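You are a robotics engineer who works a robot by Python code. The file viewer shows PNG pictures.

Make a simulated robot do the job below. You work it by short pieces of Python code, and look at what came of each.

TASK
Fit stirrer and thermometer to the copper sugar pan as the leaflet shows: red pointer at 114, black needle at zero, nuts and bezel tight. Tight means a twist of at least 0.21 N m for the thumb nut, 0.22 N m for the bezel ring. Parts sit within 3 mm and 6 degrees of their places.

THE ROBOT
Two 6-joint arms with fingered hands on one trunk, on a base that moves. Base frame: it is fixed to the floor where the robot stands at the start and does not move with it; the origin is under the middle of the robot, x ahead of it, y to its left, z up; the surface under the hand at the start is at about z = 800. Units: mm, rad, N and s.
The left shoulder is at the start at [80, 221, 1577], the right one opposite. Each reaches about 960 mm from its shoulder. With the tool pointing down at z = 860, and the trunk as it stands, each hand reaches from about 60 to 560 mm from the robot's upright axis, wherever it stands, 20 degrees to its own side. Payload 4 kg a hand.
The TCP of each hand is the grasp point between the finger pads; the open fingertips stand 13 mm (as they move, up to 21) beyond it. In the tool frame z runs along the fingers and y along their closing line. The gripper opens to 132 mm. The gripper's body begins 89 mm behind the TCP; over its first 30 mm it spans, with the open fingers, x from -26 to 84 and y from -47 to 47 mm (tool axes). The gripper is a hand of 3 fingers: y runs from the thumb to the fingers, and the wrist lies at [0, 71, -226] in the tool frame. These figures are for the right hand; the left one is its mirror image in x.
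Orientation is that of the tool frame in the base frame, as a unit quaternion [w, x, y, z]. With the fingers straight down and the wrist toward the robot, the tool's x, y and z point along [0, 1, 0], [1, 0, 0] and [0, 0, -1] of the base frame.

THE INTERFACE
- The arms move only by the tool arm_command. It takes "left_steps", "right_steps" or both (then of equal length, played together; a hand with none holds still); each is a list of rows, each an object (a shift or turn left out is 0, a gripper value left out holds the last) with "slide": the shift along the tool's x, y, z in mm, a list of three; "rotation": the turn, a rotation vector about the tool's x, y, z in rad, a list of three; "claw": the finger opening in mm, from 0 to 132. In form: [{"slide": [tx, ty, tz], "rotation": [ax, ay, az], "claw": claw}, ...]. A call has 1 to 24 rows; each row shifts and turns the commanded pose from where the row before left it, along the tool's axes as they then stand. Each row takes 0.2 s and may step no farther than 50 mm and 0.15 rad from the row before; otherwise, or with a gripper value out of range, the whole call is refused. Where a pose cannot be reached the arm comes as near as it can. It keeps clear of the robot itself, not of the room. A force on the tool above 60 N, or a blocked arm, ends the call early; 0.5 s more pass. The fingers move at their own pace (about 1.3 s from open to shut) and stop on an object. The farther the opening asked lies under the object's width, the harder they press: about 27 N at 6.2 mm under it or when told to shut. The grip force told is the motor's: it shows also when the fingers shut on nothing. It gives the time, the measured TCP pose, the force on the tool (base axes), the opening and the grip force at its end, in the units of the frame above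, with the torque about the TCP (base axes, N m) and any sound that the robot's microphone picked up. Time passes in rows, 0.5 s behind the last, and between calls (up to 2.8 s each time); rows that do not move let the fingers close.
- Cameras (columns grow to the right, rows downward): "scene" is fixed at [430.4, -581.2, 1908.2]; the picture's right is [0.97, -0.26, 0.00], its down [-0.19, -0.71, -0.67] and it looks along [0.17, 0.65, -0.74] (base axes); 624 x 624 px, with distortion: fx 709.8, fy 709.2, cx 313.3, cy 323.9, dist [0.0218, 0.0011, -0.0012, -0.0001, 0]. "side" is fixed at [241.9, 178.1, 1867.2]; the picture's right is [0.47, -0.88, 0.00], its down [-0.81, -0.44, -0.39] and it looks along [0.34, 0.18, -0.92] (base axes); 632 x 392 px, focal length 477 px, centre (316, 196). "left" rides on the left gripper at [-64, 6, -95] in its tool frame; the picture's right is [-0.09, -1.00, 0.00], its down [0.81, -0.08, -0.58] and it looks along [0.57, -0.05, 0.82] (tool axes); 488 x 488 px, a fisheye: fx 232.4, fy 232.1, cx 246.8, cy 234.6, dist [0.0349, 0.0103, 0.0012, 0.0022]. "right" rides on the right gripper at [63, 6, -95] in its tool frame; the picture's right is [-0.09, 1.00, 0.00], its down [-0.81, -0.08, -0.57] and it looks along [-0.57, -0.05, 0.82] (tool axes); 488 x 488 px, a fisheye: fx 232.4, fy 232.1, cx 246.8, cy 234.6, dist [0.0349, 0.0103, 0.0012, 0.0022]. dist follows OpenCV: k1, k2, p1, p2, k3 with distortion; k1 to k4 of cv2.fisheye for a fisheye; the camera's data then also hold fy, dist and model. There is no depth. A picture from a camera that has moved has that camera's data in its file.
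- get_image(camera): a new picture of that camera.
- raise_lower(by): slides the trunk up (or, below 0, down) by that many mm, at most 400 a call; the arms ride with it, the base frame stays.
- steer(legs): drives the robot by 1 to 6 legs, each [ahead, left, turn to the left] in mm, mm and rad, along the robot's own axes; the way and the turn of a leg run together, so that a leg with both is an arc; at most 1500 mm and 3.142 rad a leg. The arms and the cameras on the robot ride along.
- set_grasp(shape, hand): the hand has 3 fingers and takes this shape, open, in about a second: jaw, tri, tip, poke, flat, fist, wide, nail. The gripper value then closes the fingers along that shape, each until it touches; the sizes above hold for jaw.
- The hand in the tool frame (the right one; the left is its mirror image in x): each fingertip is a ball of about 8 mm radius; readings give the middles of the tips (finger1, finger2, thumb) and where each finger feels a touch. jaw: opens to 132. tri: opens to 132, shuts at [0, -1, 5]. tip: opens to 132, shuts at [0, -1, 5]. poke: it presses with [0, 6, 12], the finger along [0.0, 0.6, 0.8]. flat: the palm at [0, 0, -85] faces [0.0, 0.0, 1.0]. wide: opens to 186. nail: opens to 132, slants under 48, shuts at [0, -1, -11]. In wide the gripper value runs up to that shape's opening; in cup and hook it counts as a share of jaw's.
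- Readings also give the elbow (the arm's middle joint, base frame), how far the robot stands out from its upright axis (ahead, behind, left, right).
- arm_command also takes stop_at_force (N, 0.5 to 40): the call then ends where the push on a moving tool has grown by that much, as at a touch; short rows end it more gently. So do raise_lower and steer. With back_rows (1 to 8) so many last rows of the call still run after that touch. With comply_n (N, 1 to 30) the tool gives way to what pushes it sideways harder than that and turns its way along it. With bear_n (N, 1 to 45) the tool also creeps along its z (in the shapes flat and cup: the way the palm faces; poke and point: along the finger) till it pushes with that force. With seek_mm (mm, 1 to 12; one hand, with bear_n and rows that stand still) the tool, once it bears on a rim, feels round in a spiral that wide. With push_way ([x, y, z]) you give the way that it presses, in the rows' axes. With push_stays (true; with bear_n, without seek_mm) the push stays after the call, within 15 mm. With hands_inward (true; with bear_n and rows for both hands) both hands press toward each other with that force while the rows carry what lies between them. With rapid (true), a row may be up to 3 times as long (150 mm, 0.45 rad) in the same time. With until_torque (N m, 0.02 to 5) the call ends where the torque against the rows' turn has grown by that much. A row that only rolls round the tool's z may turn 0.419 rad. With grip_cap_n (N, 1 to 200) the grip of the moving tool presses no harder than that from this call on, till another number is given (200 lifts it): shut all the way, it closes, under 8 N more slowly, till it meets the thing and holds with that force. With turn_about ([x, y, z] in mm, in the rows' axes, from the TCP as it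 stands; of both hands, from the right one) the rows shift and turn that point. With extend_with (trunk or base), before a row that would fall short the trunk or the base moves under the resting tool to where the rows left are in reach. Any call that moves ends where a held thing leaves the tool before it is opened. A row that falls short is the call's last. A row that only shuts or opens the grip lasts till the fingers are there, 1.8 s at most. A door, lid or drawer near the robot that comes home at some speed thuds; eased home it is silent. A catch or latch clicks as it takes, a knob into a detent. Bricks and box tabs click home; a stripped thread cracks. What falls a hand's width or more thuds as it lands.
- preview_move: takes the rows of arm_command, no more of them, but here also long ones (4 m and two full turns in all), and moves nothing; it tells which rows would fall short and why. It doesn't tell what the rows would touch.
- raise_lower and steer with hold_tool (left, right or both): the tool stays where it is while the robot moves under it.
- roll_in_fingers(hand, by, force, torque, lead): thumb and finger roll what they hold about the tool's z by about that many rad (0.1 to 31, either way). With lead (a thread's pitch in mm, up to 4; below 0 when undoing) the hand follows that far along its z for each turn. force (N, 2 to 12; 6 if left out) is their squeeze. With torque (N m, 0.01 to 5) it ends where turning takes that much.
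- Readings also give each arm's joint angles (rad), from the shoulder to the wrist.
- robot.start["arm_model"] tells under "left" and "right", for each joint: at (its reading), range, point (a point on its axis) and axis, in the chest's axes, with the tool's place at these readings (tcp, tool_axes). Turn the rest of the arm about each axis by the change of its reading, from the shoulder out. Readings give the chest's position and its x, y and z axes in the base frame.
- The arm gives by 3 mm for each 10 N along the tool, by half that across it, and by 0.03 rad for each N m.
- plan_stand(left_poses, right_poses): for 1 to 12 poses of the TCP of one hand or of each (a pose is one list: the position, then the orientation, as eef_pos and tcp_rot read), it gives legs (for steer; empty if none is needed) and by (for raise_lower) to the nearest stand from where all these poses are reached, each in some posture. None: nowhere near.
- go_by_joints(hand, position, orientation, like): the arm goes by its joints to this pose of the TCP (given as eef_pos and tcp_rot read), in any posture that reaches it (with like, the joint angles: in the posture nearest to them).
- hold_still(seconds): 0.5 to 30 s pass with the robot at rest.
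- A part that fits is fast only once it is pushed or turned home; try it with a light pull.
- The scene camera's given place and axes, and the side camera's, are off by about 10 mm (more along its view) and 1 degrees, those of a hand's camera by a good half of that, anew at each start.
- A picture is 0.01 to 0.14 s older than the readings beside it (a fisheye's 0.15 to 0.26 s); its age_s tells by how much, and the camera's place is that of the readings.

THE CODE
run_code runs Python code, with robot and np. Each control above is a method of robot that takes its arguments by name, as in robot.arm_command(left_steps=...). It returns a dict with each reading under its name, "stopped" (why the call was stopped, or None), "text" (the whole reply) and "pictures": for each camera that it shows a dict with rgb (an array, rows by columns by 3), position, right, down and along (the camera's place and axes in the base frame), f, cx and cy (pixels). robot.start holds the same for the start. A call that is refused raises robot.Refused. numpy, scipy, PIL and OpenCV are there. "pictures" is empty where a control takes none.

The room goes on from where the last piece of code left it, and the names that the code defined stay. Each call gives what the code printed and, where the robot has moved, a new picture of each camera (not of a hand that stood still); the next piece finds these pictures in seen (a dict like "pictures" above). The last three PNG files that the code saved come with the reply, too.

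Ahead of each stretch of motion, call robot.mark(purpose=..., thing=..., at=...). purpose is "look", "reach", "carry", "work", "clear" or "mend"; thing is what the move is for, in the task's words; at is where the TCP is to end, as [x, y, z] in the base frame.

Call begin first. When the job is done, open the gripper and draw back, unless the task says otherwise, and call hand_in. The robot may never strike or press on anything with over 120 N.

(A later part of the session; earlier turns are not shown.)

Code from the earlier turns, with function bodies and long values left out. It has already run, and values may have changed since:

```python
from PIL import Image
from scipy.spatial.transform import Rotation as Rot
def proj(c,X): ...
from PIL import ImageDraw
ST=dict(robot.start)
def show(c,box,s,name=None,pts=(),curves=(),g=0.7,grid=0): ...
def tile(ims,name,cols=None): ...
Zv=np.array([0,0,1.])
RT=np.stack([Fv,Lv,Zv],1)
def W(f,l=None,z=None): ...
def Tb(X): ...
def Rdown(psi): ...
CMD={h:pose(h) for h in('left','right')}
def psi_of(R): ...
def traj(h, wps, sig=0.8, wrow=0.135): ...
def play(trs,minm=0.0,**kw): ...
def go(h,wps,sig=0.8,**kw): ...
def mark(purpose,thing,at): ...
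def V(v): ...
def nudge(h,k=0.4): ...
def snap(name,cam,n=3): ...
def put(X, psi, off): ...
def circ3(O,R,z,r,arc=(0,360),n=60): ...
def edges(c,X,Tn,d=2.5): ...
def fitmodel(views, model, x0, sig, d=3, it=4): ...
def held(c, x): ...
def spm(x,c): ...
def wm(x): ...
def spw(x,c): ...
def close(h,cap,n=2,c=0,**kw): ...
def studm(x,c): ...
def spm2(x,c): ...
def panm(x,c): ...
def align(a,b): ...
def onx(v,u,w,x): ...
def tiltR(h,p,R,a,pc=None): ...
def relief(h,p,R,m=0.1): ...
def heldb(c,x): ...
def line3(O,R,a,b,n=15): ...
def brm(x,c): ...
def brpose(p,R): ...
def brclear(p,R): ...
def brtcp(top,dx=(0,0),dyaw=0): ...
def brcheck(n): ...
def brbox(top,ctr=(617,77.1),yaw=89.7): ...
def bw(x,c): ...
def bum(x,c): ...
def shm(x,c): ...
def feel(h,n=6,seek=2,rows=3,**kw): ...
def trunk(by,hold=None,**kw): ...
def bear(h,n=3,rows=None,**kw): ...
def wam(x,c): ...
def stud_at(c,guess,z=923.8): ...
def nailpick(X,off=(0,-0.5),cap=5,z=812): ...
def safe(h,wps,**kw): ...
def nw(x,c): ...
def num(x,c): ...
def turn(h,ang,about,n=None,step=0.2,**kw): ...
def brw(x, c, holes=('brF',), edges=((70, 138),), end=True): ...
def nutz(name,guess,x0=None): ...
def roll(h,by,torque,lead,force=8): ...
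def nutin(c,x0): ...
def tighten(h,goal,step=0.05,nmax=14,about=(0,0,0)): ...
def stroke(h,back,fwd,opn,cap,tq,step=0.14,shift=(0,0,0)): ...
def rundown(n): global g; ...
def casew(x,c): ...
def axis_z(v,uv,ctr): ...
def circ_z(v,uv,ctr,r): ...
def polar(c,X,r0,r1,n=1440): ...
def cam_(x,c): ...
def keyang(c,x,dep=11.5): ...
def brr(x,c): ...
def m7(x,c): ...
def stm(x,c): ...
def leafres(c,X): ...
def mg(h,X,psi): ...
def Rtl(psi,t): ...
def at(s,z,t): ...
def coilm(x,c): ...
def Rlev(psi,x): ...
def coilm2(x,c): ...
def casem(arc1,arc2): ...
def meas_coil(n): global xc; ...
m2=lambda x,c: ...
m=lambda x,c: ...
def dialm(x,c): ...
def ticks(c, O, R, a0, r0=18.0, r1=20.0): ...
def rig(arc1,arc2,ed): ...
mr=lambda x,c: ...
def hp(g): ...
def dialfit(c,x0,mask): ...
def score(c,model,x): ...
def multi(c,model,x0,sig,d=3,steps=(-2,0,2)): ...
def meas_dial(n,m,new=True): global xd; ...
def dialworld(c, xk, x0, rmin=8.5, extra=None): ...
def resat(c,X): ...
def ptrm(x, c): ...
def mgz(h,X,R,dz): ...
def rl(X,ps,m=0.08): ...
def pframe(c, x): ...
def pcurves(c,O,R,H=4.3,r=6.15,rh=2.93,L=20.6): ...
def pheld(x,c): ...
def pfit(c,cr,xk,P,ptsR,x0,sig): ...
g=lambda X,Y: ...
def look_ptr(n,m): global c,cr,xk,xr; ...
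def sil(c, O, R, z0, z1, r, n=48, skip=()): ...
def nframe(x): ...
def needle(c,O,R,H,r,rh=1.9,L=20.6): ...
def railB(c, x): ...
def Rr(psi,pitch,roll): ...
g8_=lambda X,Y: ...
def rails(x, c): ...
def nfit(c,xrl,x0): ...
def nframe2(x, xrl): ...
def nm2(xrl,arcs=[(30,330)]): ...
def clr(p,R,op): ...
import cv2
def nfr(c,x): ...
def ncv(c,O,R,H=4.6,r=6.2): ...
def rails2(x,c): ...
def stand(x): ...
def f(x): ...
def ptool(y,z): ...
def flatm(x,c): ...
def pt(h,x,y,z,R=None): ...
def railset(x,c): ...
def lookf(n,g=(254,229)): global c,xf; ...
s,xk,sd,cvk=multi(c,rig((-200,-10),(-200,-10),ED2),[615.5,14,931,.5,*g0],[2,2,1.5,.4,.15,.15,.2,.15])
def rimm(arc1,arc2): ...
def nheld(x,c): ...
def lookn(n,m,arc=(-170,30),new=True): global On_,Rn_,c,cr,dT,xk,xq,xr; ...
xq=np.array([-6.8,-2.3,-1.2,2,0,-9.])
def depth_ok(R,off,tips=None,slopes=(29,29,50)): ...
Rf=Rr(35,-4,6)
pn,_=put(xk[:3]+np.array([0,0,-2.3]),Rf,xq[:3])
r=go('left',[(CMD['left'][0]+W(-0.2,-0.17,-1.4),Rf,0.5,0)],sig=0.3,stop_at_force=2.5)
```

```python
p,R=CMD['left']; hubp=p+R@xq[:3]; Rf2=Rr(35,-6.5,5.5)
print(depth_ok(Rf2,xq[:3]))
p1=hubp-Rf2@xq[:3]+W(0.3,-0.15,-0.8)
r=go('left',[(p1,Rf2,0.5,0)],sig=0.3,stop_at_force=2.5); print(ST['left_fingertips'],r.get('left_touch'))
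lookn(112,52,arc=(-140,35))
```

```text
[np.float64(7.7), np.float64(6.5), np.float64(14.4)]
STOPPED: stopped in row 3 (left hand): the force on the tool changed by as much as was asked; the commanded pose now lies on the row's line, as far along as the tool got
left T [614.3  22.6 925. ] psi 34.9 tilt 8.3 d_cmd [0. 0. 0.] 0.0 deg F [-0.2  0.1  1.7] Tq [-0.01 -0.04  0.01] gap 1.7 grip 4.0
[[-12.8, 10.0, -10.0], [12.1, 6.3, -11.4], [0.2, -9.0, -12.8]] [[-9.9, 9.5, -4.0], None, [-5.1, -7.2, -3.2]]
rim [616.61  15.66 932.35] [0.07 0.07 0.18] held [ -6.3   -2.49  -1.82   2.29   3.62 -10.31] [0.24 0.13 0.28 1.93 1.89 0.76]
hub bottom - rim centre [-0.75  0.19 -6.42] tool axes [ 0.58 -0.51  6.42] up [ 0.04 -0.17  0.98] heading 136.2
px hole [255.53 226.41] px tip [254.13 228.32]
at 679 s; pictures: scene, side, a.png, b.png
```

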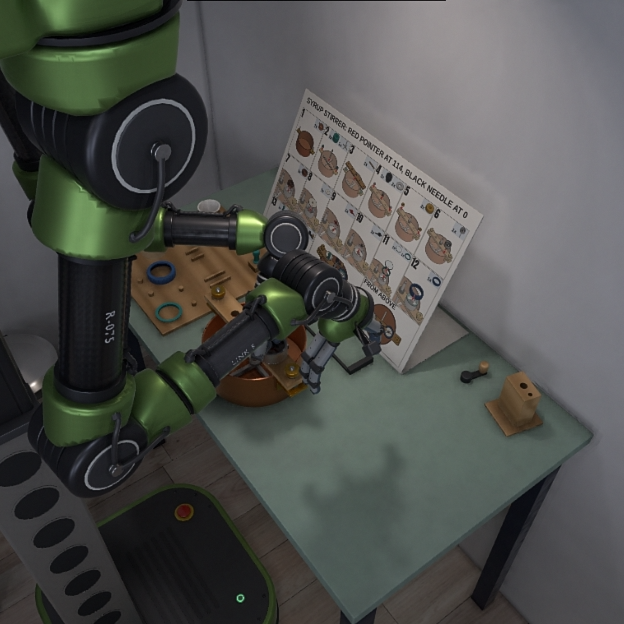

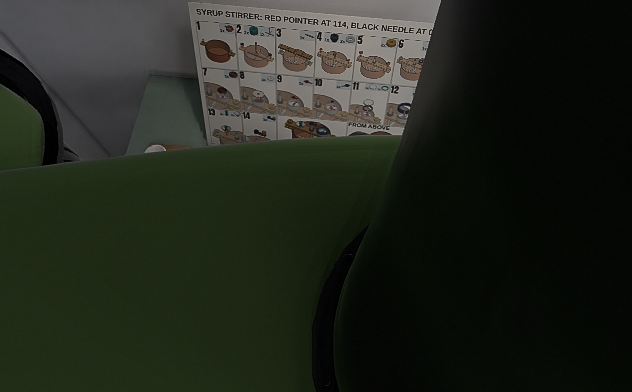

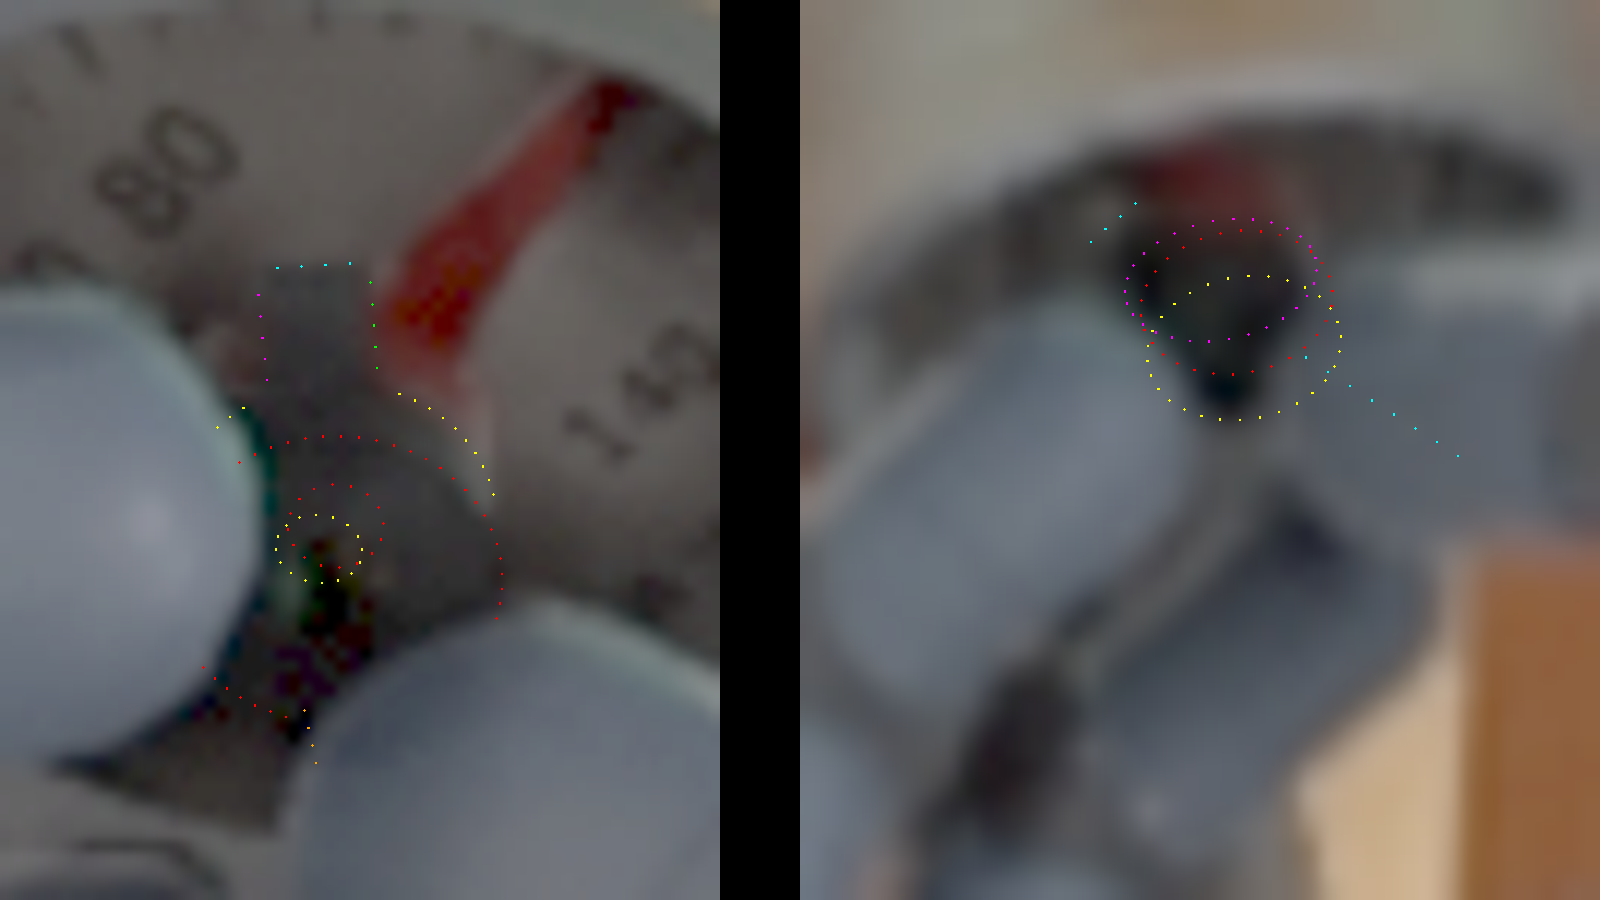

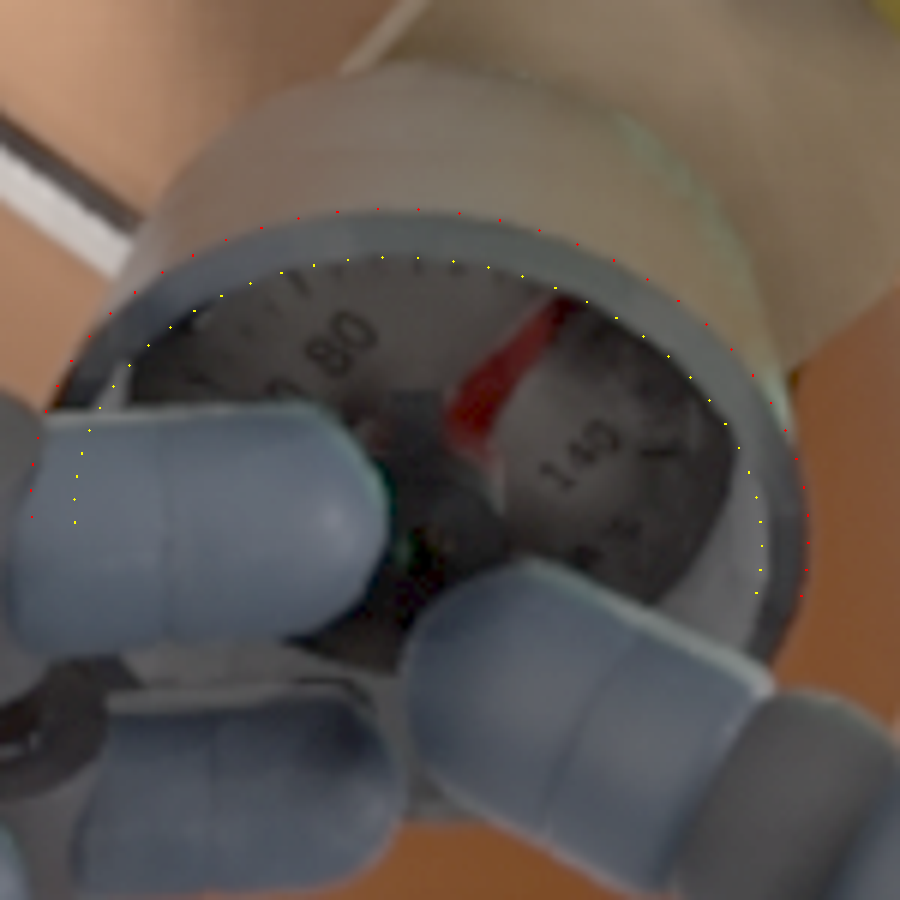

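```python
c=snap('L112','left',24); cr=snap('R52','right',24)
def up_(cc,box,s,ch): 
    f=cc['f32']; x0,y0,x1,y1=box; a=ch(f)[y0:y1,x0:x1].astype(np.float32); return cv2.resize(a,None,fx=s,fy=s,interpolation=cv2.INTER_CUBIC)
red=lambda f:(f[...,0]-f[...,1])/(f.sum(2)+15)*900
ims=[]
for n in ['R47','R49','R50','R51','R52']:
    cc=V(n); a=up_(cc,(284,285,306,309),17,red); ims.append(Image.fromarray(np.clip(a,0,255).astype(np.uint8)).convert('RGB'))
    print(n,red(cc['f32'])[290:301,294:298].mean(1).round(0))
for n in ['R47','R49','R50','R51','R52']:
    ims.append(show(V(n),(284,285,306,309),17,g=0.45))
tile(ims,'a.png',5)
ims=[]
for n in ['L110','L111','L112']:
    cc=V(n); x,sd,cv=fitmodel([cc],rimm((-150,5),(-150,5)),[616.5,14.5,933],[2,2,2],d=3,it=6); print(n,x.round(2),sd.round(2),'tip px',proj(cc,W(x)-Zv*4.2).round(2),'rim z in tool',((W(x)-cc['tool'][0])@cc['tool'][1]).round(2))
    f=cc['f32'][198:248,236:276]; a=np.clip((f/70)**0.6*255,0,255).astype(np.uint8); ims.append(Image.fromarray(a).resize((640,800),Image.BICUBIC))
tile(ims,'b.png')
```

```text
R47 [157. 251. 363. 359. 298. 306. 340. 338. 258. 177. 119.]
R49 [102. 168. 208. 239. 246. 194. 158. 112.  58.  13. -10.]
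R50 [130. 232. 287. 291. 308. 167.  82.  44.  19.  11.   9.]
R51 [149. 226. 253. 230. 157.  83.  21.  -7. -14. -17. -28.]
R52 [139. 212. 247. 225. 180.  89.  16.  -9. -17. -24. -26.]
L110 [616.32  13.49 933.39] [0.12 0.08 0.28] tip px [256.4  224.65] rim z in tool [-6.77 -2.5  -5.88]
L111 [616.53  13.59 933.8 ] [0.11 0.09 0.28] tip px [255.12 227.01] rim z in tool [-6.59 -1.88 -7.64]
L112 [616.74  15.57 932.7 ] [0.11 0.1  0.29] tip px [253.95 228.55] rim z in tool [-6.36 -1.22 -8.55]
at 679 s; pictures: a.png, b.png
```

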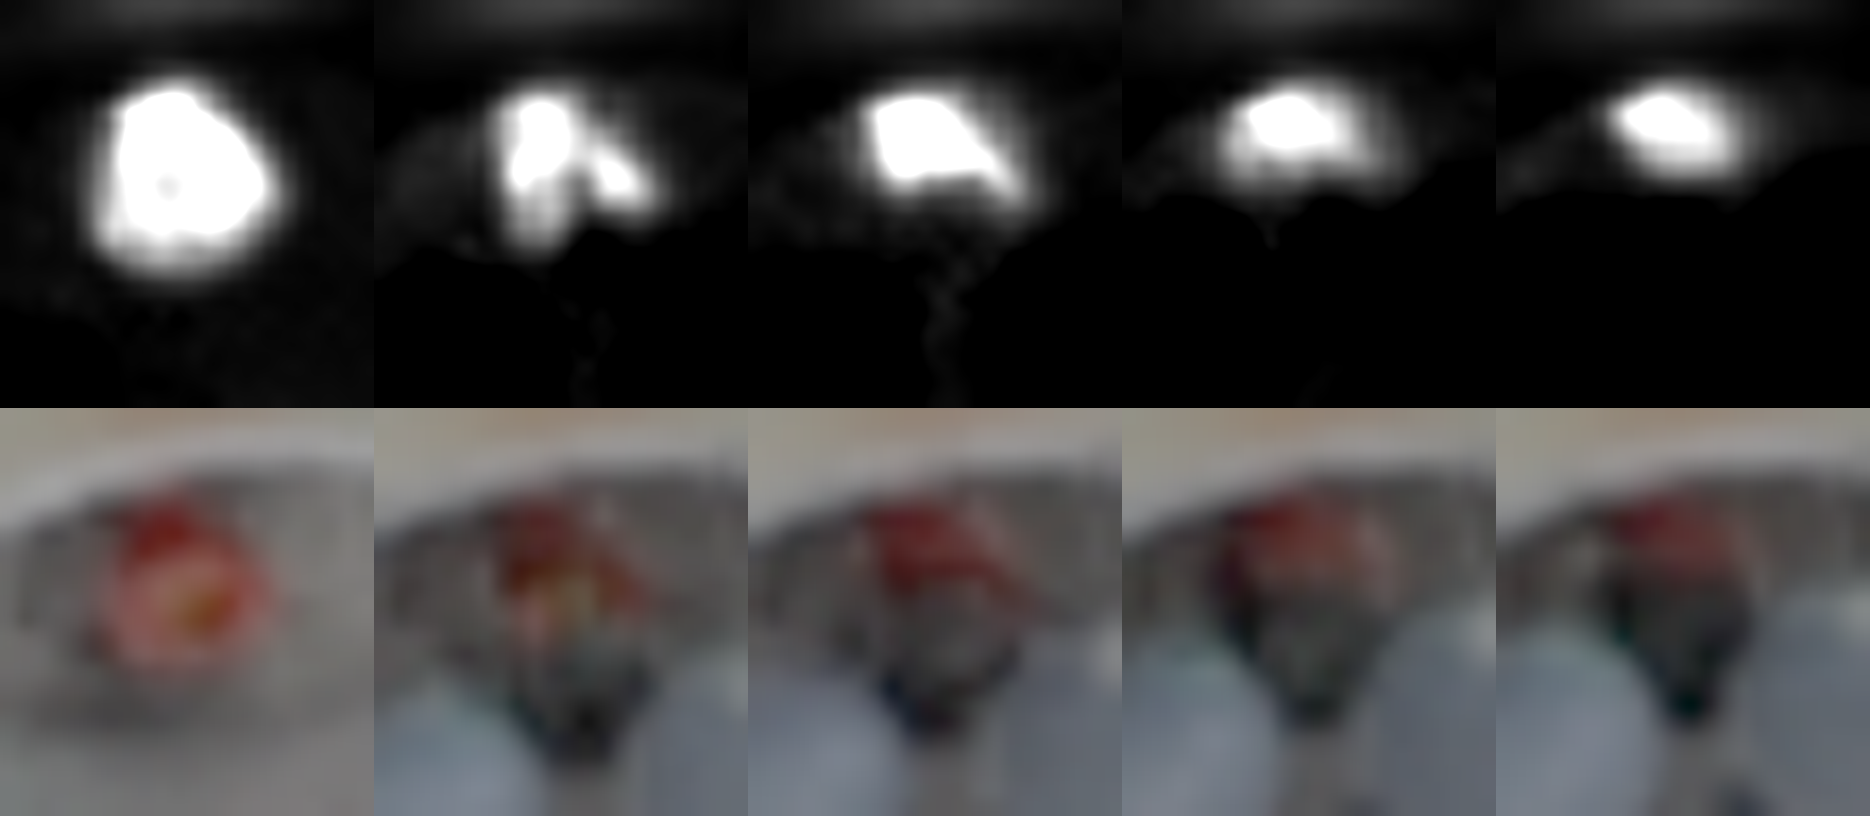

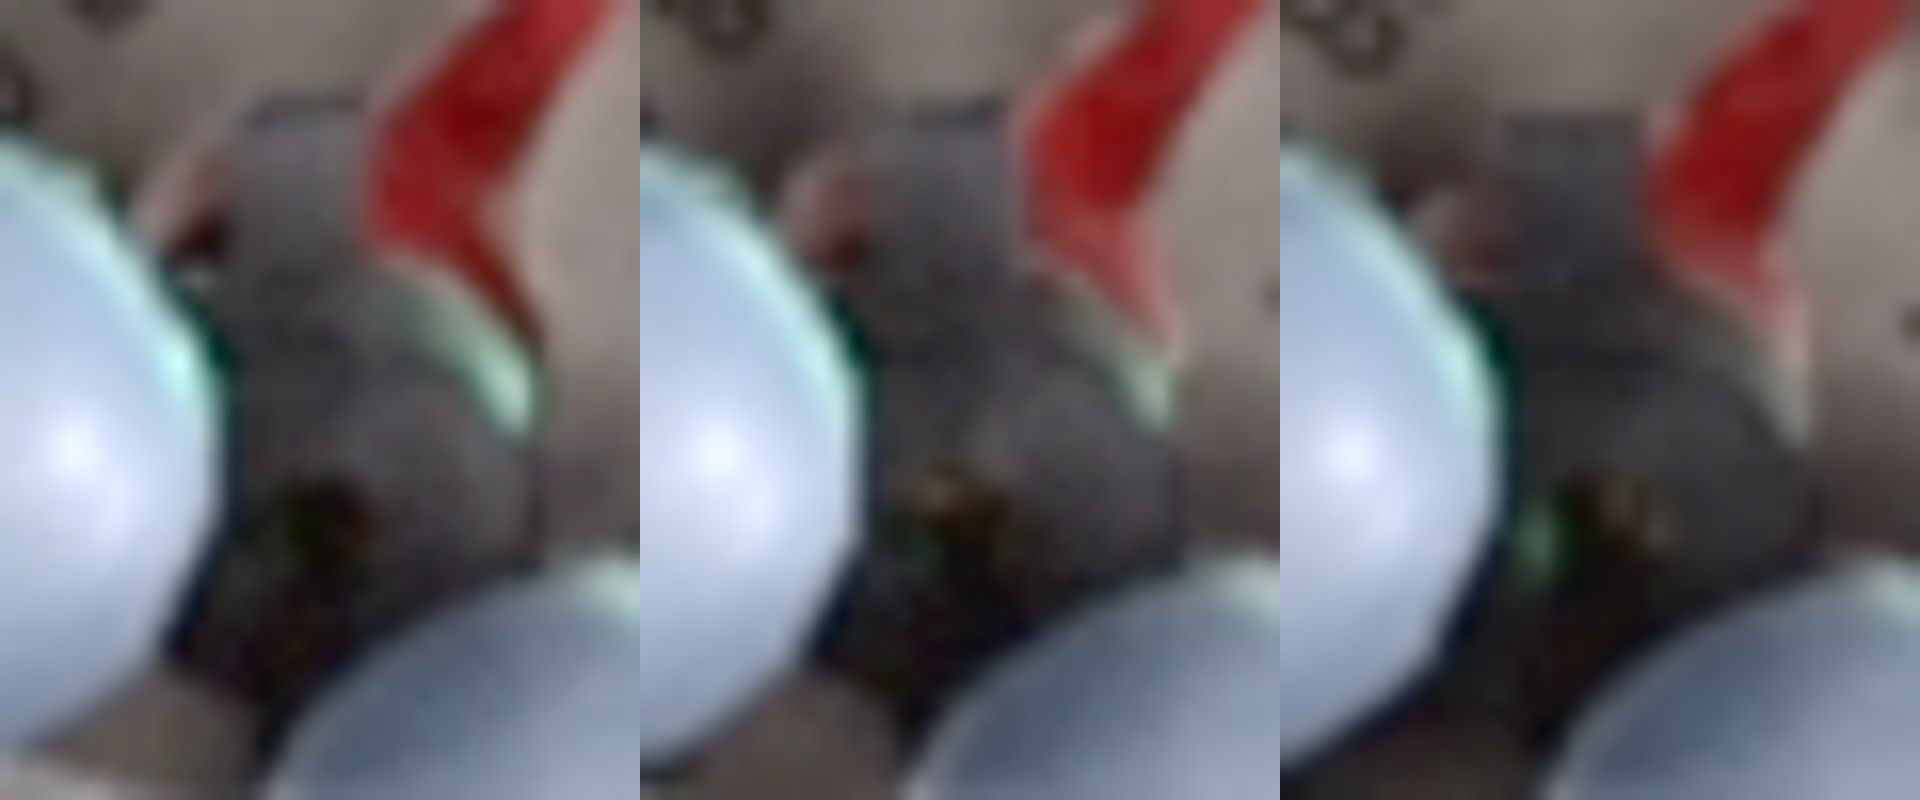

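```python
p,R=CMD['left']; L=Rdown(35)
r=go('left',[(p+L[:,0]*1.0+L[:,1]*0.6,R,0.4,0)],sig=0.3); print(ST['left_fingertips'],r.get('left_touch'))
lookn(113,53,arc=(-150,5))
c=snap('L113','left',24); cr=snap('R53','right',24)
def cmp(ls,rs,name='b.png'):
    ims=[]
    for n in ls:
        f=V(n)['f32'][190:248,226:286]; a=np.clip((f/70)**0.6*255,0,255).astype(np.uint8); im=Image.fromarray(a).resize((600,580),Image.BICUBIC); d=ImageDraw.Draw(im)
        for k in range(0,600,100): d.line([k,0,k,580],fill=(255,255,0)) if k in(300,) else None
        for k in (200,400): d.line([0,k,600,k],fill=(255,255,0))
        ims.append(im)
    for n in rs: ims.append(show(V(n),(282,284,308,309),23,g=0.45)); print(n,red(V(n)['f32'])[290:301,294:298].mean(1).round(0))
    tile(ims,name,len(ls))
cmp(['L111','L112','L113'],['R51','R52','R53'])
```

```text
left T [614.   23.1 925. ] psi 34.9 tilt 8.3 d_cmd [-0.3 -0.7  0. ] 0.0 deg F [0.3 0.3 1.6] Tq [-0.01  0.   -0.02] gap 1.7 grip 4.2
[[-12.8, 10.0, -10.0], [12.1, 6.3, -11.4], [0.2, -9.0, -12.8]] [[-7.3, 7.5, -4.2], [16.0, 8.8, -3.8], [-6.1, -7.0, -3.3]]
rim [616.52  16.7  932.19] [0.08 0.07 0.19] held [-6.26 -2.16 -1.83 -3.85  1.56 -9.42] [0.23 0.13 0.28 1.89 1.58 0.79]
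hub bottom - rim centre [-0.5   0.53 -6.22] tool axes [ 0.72 -0.11  6.22] up [-0.07 -0.2   0.98] heading 135.0
px hole [254.8  226.45] px tip [254.35 227.95]
R51 [149. 226. 253. 230. 157.  83.  21.  -7. -14. -17. -28.]
R52 [139. 212. 247. 225. 180.  89.  16.  -9. -17. -24. -26.]
R53 [142. 194. 250. 231. 172.  72.   5.  -7. -11. -17. -17.]
at 680 s; pictures: scene, side, a.png, b.png
```

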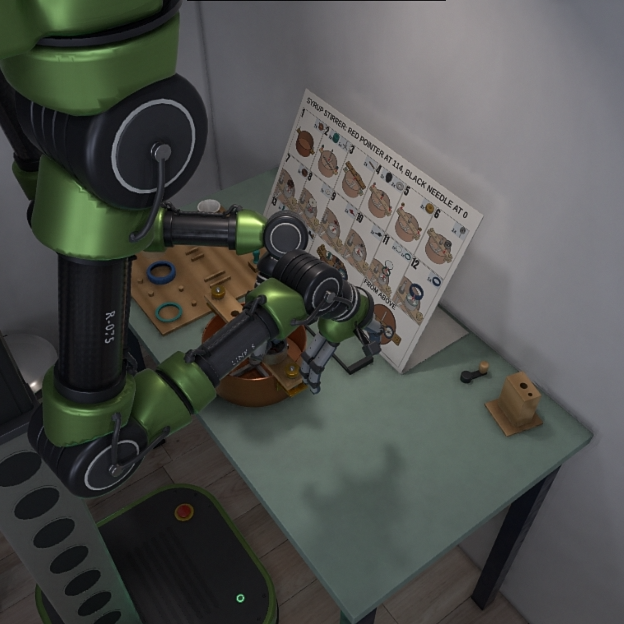

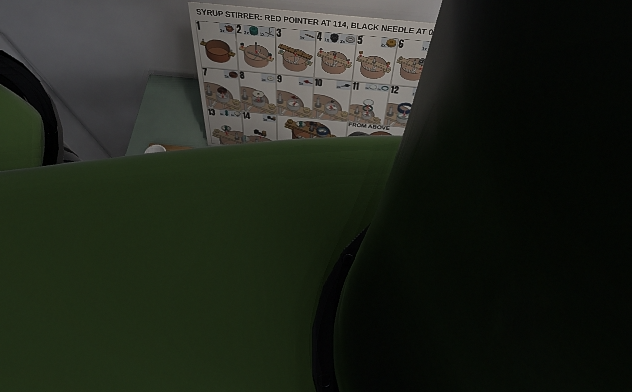

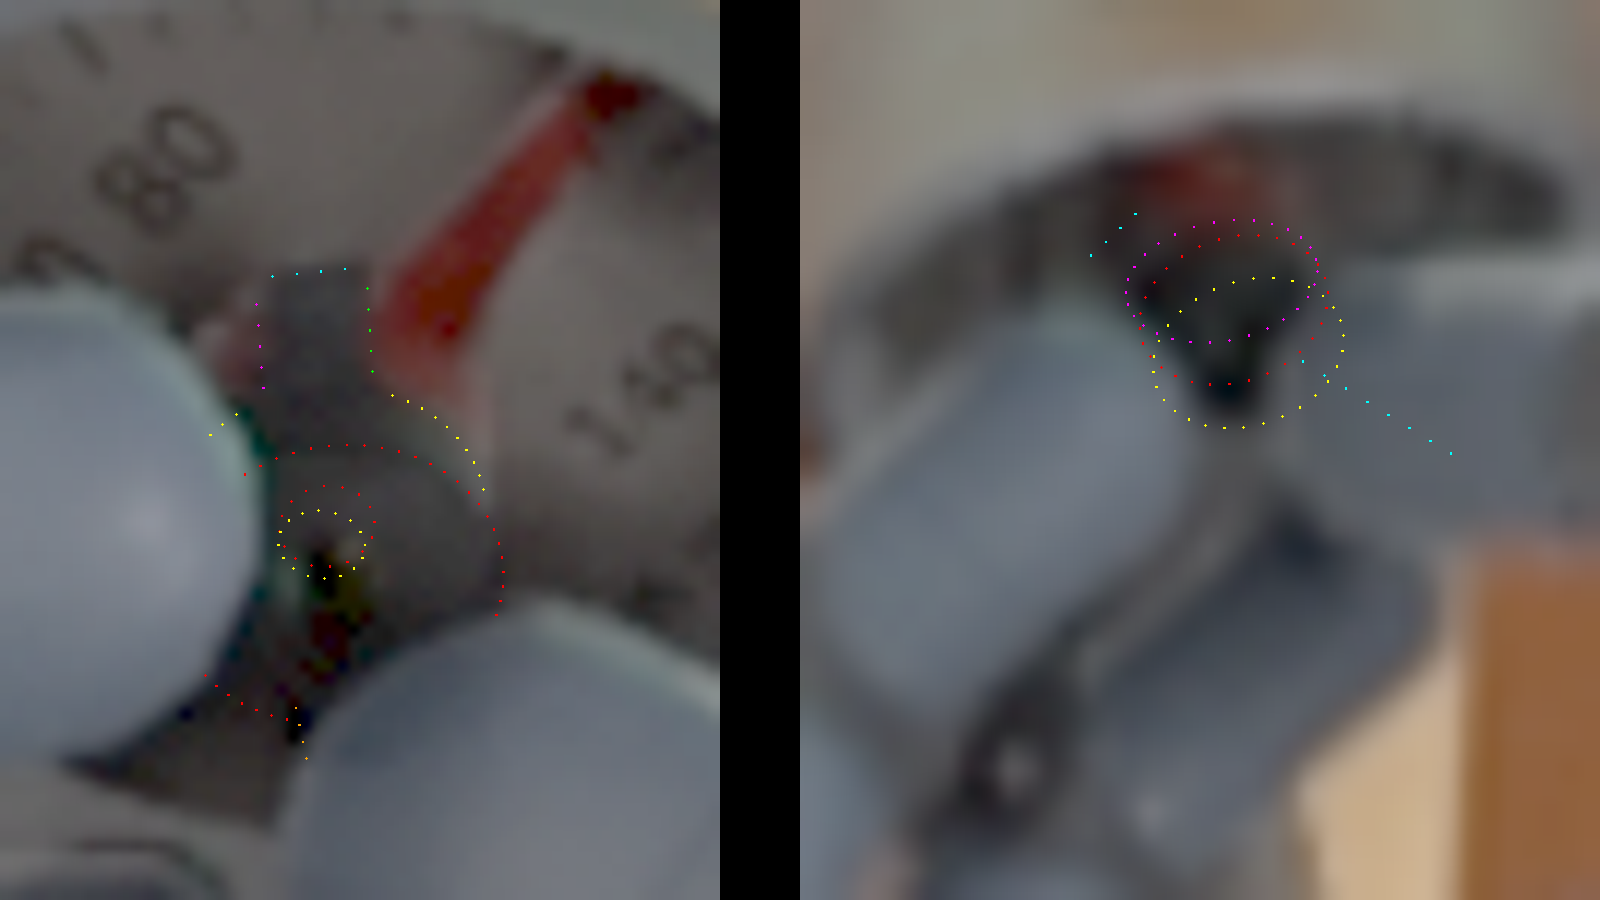

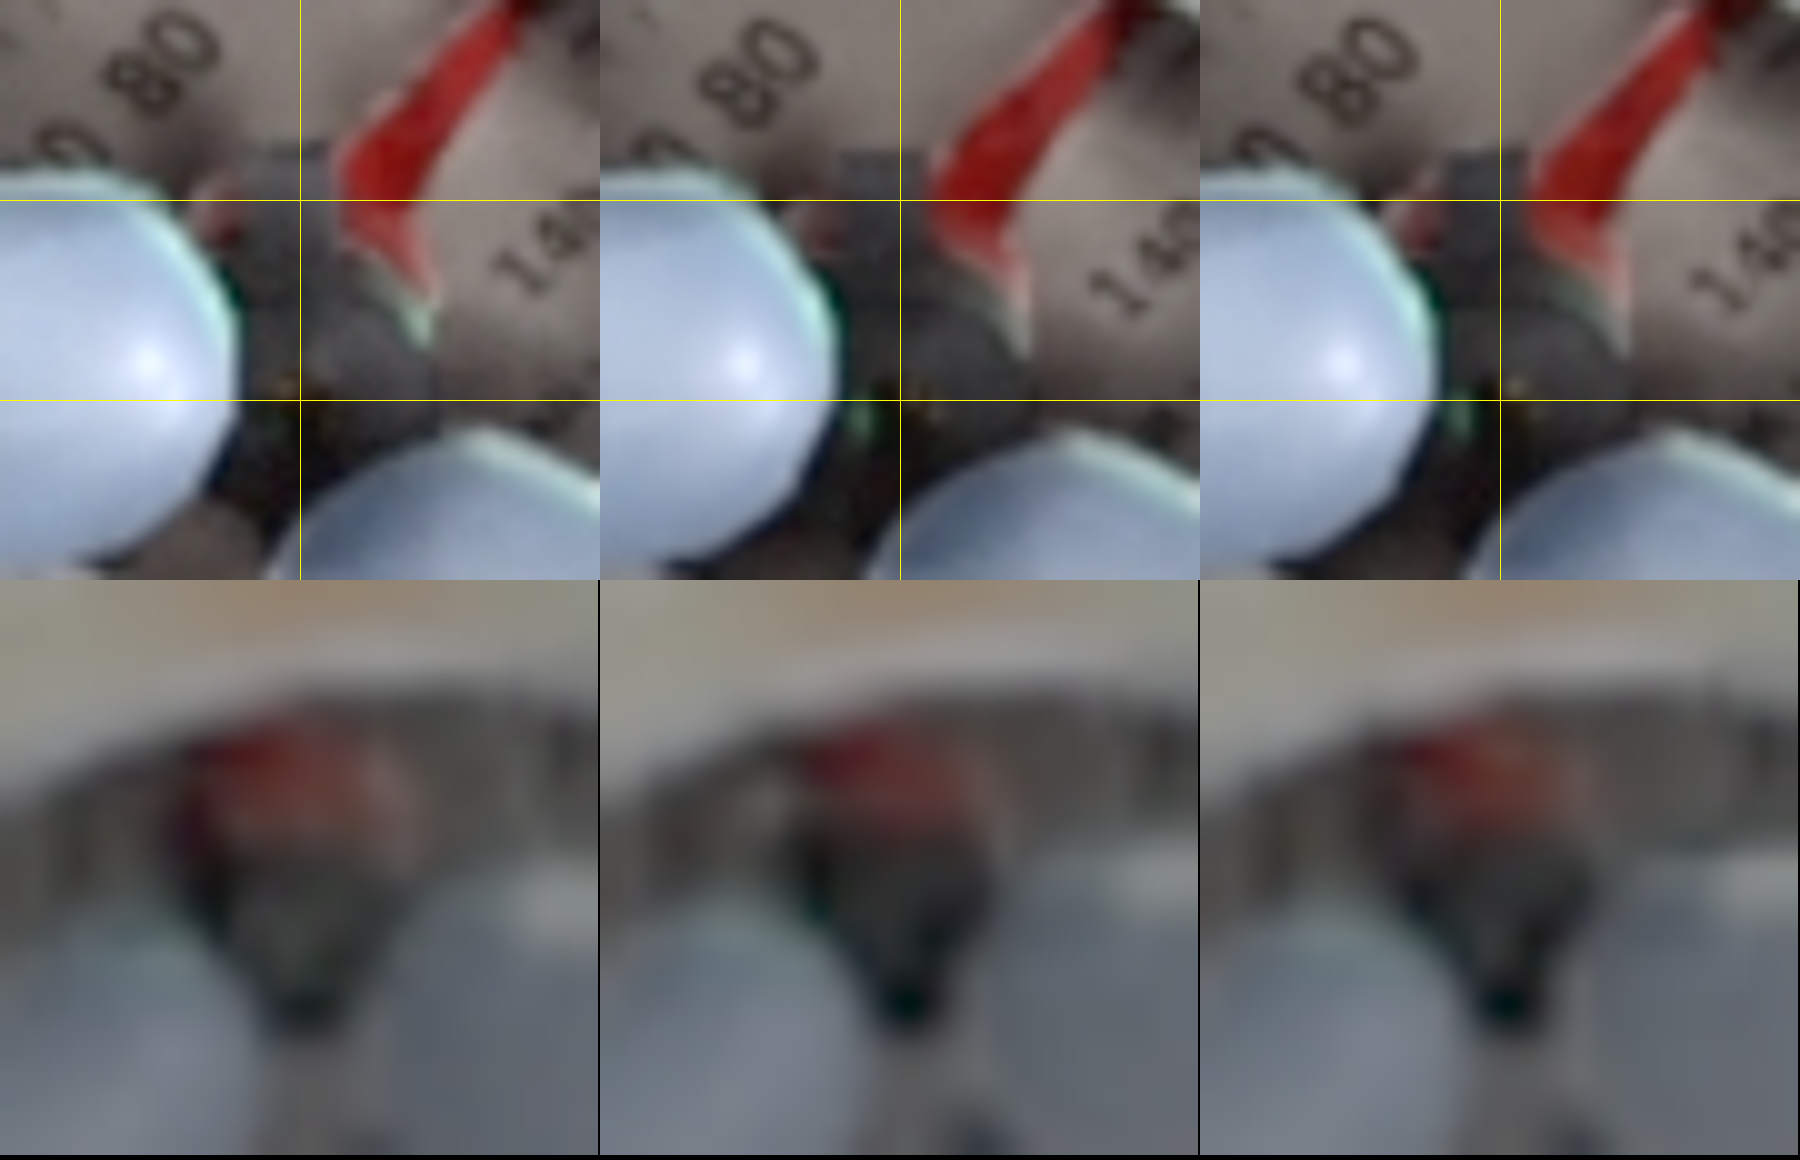

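```python
p,R=CMD['left']; print(np.degrees(Rot.from_matrix(Rdown(psi_of(R)).T@R).as_rotvec()))
hb=np.array([-7.0,-2.3,-3.0]); Rf3=Rr(34.5,-8.5,8.5)
print(depth_ok(R,hb),depth_ok(Rf3,hb),mg('left',Tb(p),Rf3))
cc=dict(tool=(p,Rf3)); print('heading',np.degrees(np.arctan2(*Tb(pframe(cc,np.r_[hb,1,2,-9.5])[1][:,0])[[1,0]])))
p1=p+R@hb-Rf3@hb
r=go('left',[(p1,Rf3,0.4,0)],sig=0.3,) if False else play({'left':traj('left',[(p1,Rf3,0.4,0)],0.3,0.02)})
print(ST['left_fingertips'],r.get('left_touch'))
def lookn2(n,m):
    global c,cr,xk,xq
    c=snap('L%d'%n,'left',20); cr=snap('R%d'%m,'right',20)
    xk_,sd,cvk=fitmodel([c],rimm((-150,5),(-150,5)),xk[:3],[2,2,2],d=4,it=7); xk=np.r_[xk_,xk[3:]]; O=W(xk[:3])
    xq,sdq,cv=fitmodel([c],nheld,xq,[.7,.7,.3,5,5,4],d=2,it=5); On_,Rn_=pframe(c,xq)
    print('rim',xk[:3].round(2),'held',xq.round(2)); print('hub - rim, level tool axes',((On_-O)@Rdown(psi_of(c['tool'][1]))).round(2),'heading %.1f'%np.degrees(np.arctan2(*Tb(Rn_[:,0])[[1,0]])))
    print('px hole',proj(c,On_).round(2),'px tip',proj(c,O-Zv*4.2).round(2))
    ex=[proj(c,circ3(On_,Rn_,0,1.8,n=16)[0]),proj(c,circ3(O,RT,-4.2,1.6,n=16)[0])]
    tile([show(c,(228,183,288,258),12,curves=cv[0]+ex,g=0.4),show(c,(185,150,335,300),6,curves=cvk[0],g=0.5)],'a.png')
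xq=np.r_[hb,1,2,-9.5]; lookn2(114,54); cmp(['L110','L113','L114'],['R50','R53','R54'])
```

```text
[-5.95  5.72 -0.3 ]
[np.float64(6.3), np.float64(5.0), np.float64(14.4)] [np.float64(7.0), np.float64(6.9), np.float64(13.2)] (np.float64(0.21056933102429976), array([-0.66,  0.04,  1.48,  0.5 , -1.8 ,  1.37]))
heading 134.95579399954033
left T [615.   23.3 925.9] psi 34.0 tilt 11.8 d_cmd [ 0.7 -0.6  0.4] 0.4 deg F [-0.5  0.9  1. ] Tq [-0.05  0.   -0.01] gap 1.7 grip 3.9
[[-12.8, 10.0, -10.0], [12.1, 6.3, -11.4], [0.2, -9.0, -12.8]] [[-8.0, 3.7, -4.5], None, [-5.3, -7.3, -2.5]]
rim [616.47  16.51 931.92] held [-7.41 -1.91 -2.86 -2.77 -3.08 -7.55]
hub - rim, level tool axes [-0.4   0.21  5.03] heading 132.0
px hole [254.58 225.49] px tip [254.7  227.44]
R50 [130. 232. 287. 291. 308. 167.  82.  44.  19.  11.   9.]
R53 [142. 194. 250. 231. 172.  72.   5.  -7. -11. -17. -17.]
R54 [100. 209. 230. 219. 173. 101.  38.   6.  -1.  -2.  -8.]
at 681 s; pictures: scene, side, a.png, b.png
```

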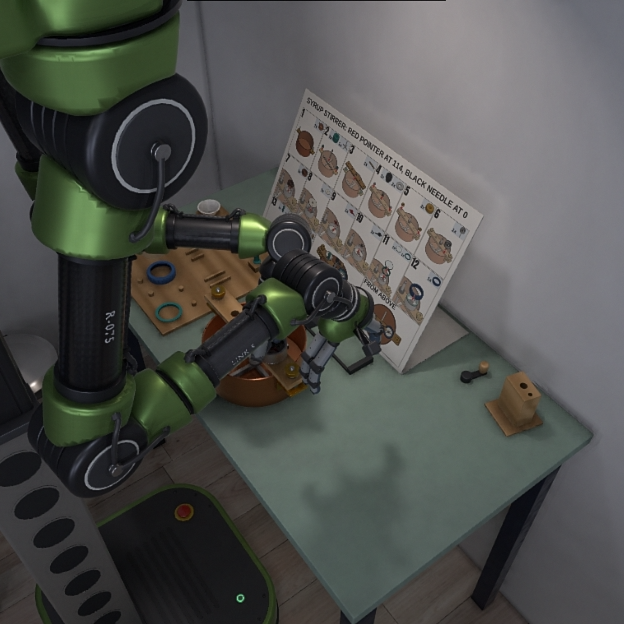

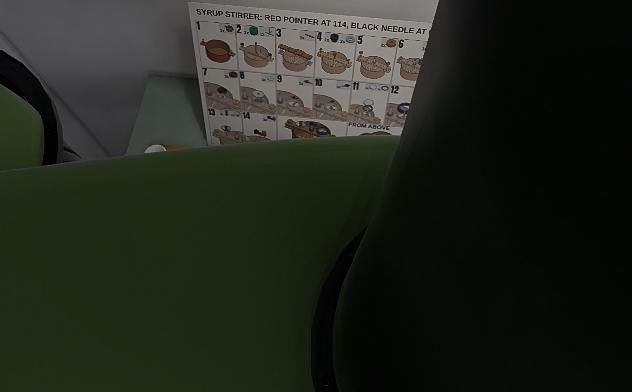

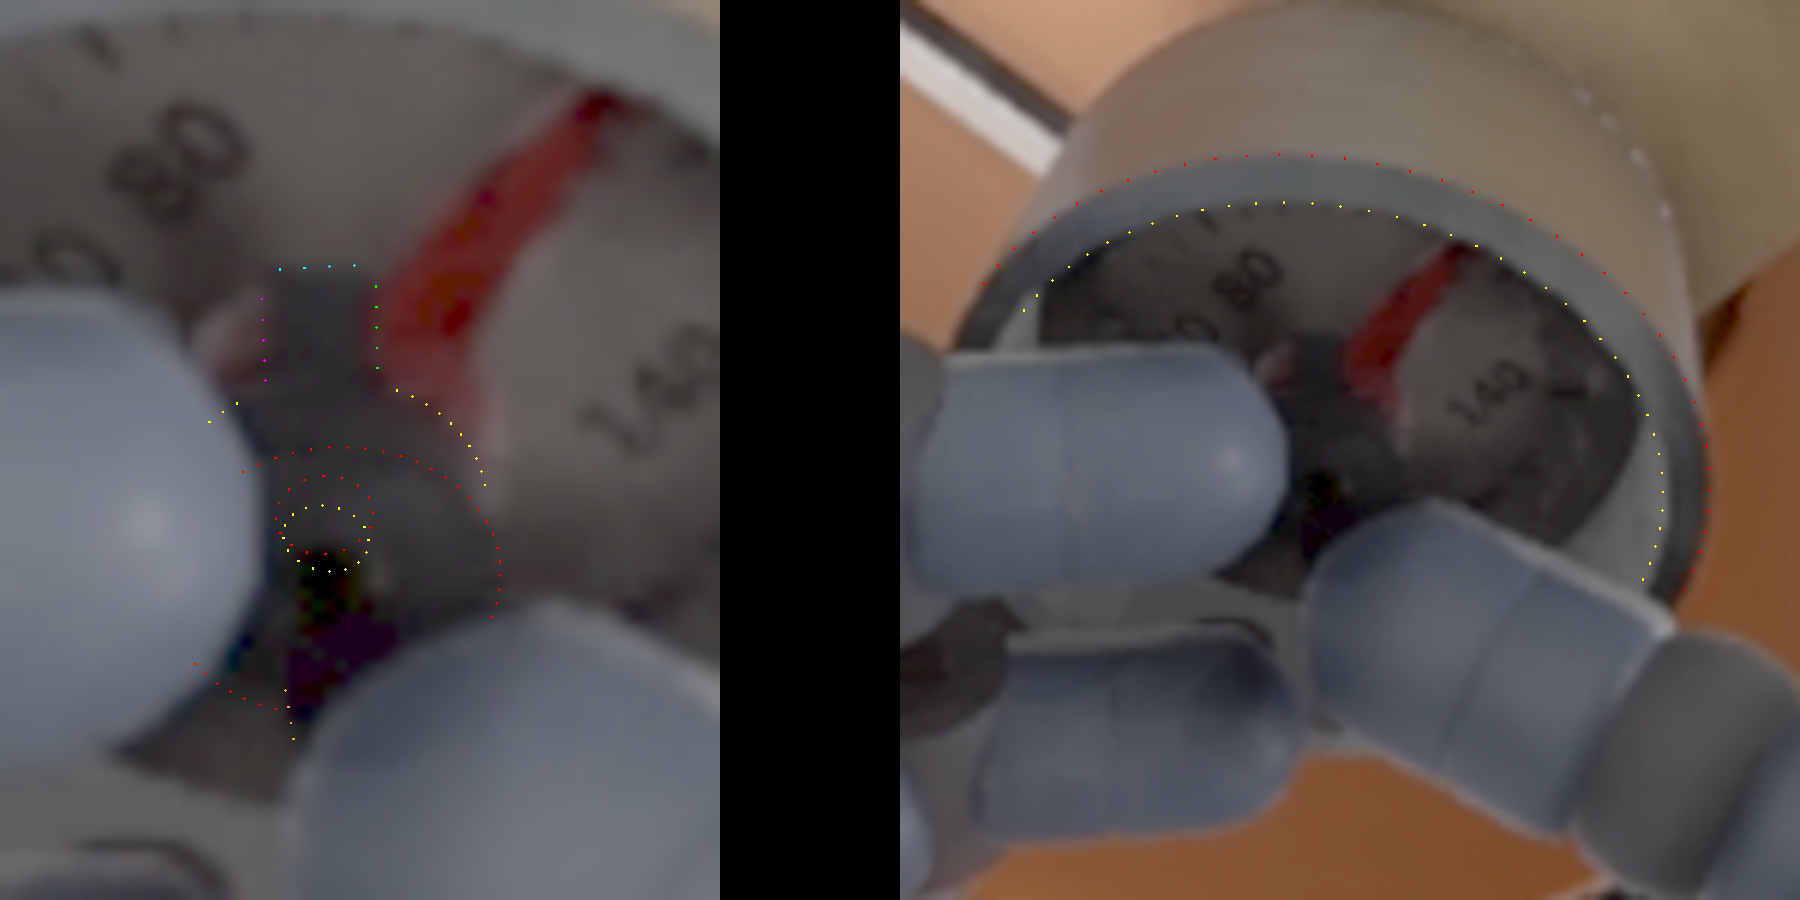

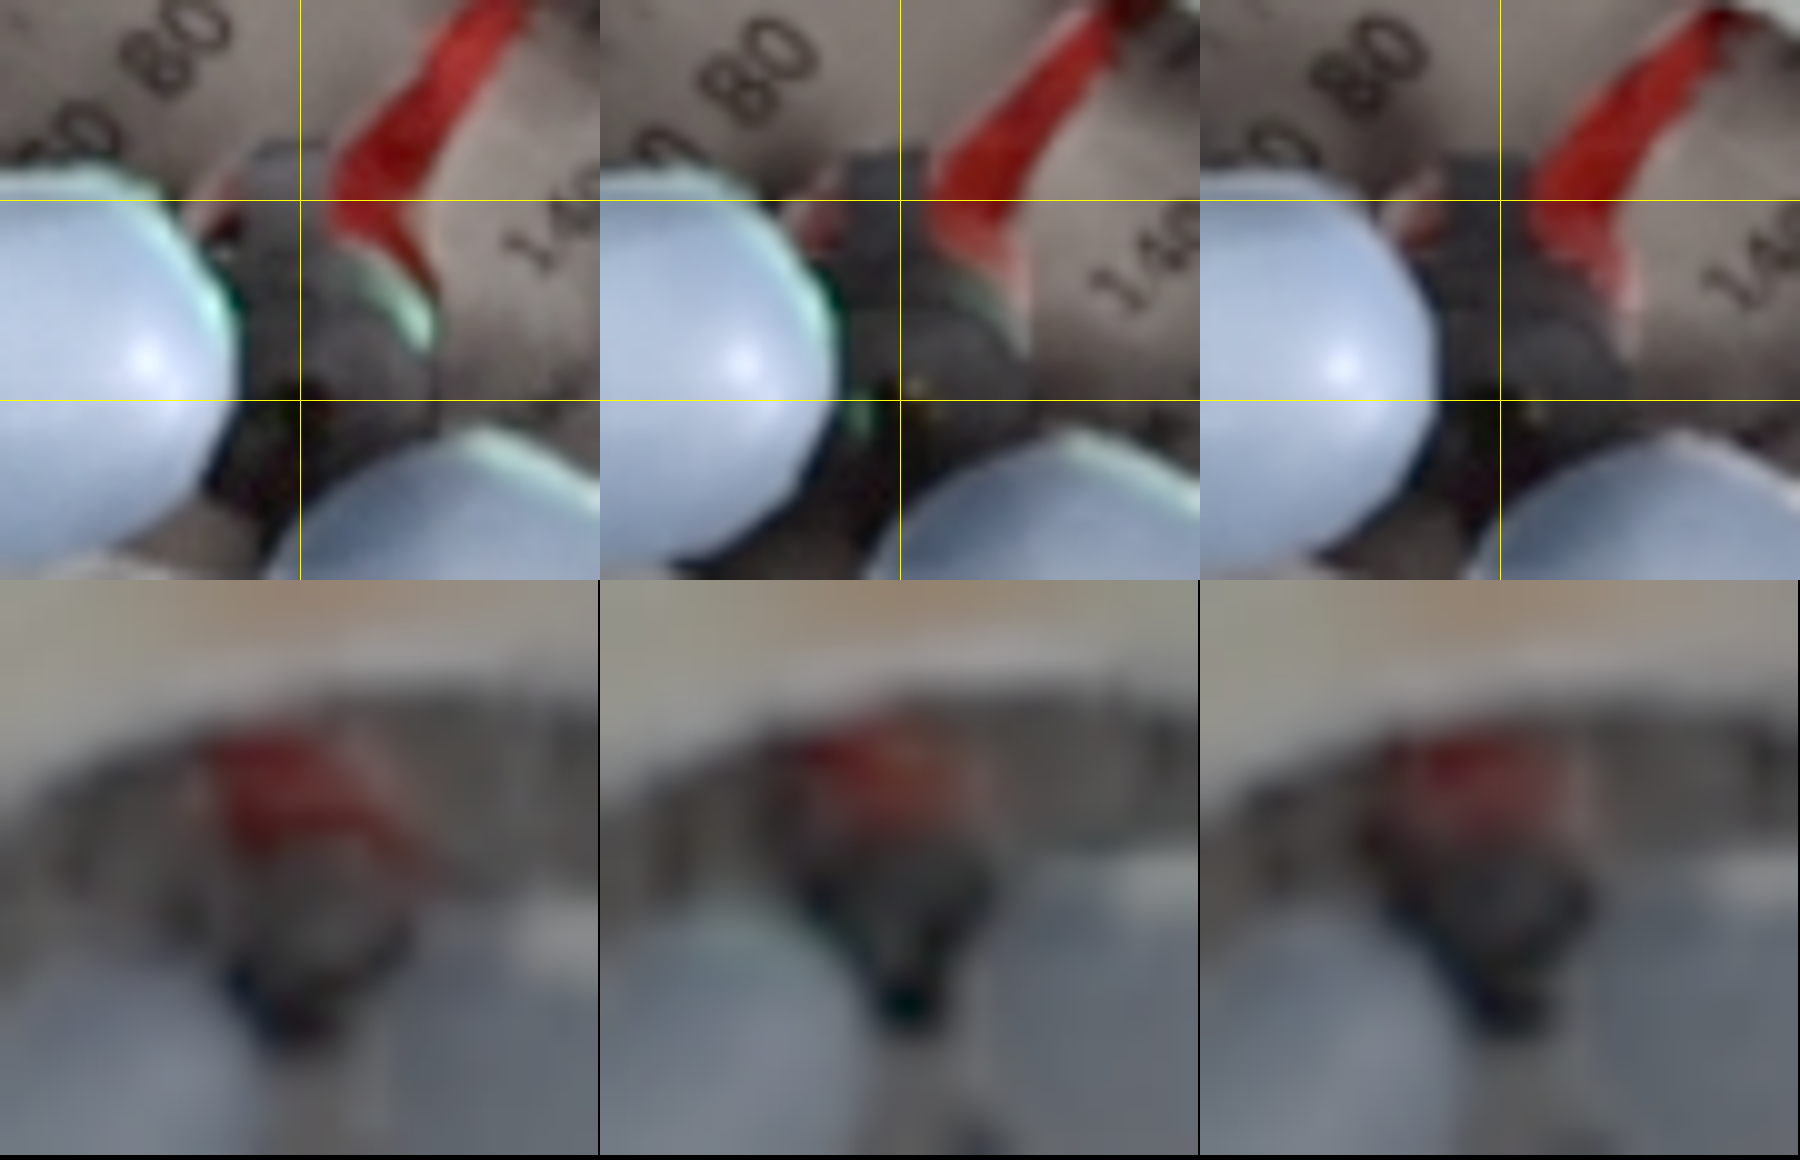

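```python
p,R=CMD['left']; L=Rdown(35)
r=go('left',[(p+L[:,0]*1.2-Zv*0.4,R,0.35,0)],sig=0.3); print(ST['left_fingertips'],r.get('left_touch'))
lookn2(115,55); cmp(['L113','L114','L115'],['R53','R54','R55'])
```

```text
left T [615.1  23.4 925. ] psi 34.0 tilt 11.8 d_cmd [ 1.4 -1.5 -0.1] 0.4 deg F [ 0.3 -1.3  0.8] Tq [-0.02  0.02  0.02] gap 1.7 grip 4.1
[[-12.8, 10.0, -10.0], [12.1, 6.3, -11.4], [0.2, -9.0, -12.8]] [[-8.2, 4.1, -4.1], None, [-4.4, -6.8, -3.1]]
rim [616.09  17.04 932.11] held [-7.82 -1.64 -2.65 -6.65 -8.8  -8.41]
hub - rim, level tool axes [-0.22  0.51  5.83] heading 131.5
px hole [254.06 224.44] px tip [254.65 227.39]
R53 [142. 194. 250. 231. 172.  72.   5.  -7. -11. -17. -17.]
R54 [100. 209. 230. 219. 173. 101.  38.   6.  -1.  -2.  -8.]
R55 [ 64. 177. 265. 238. 180. 114.  49.  13.  -0. -15. -22.]
at 683 s; pictures: scene, side, a.png, b.png
```

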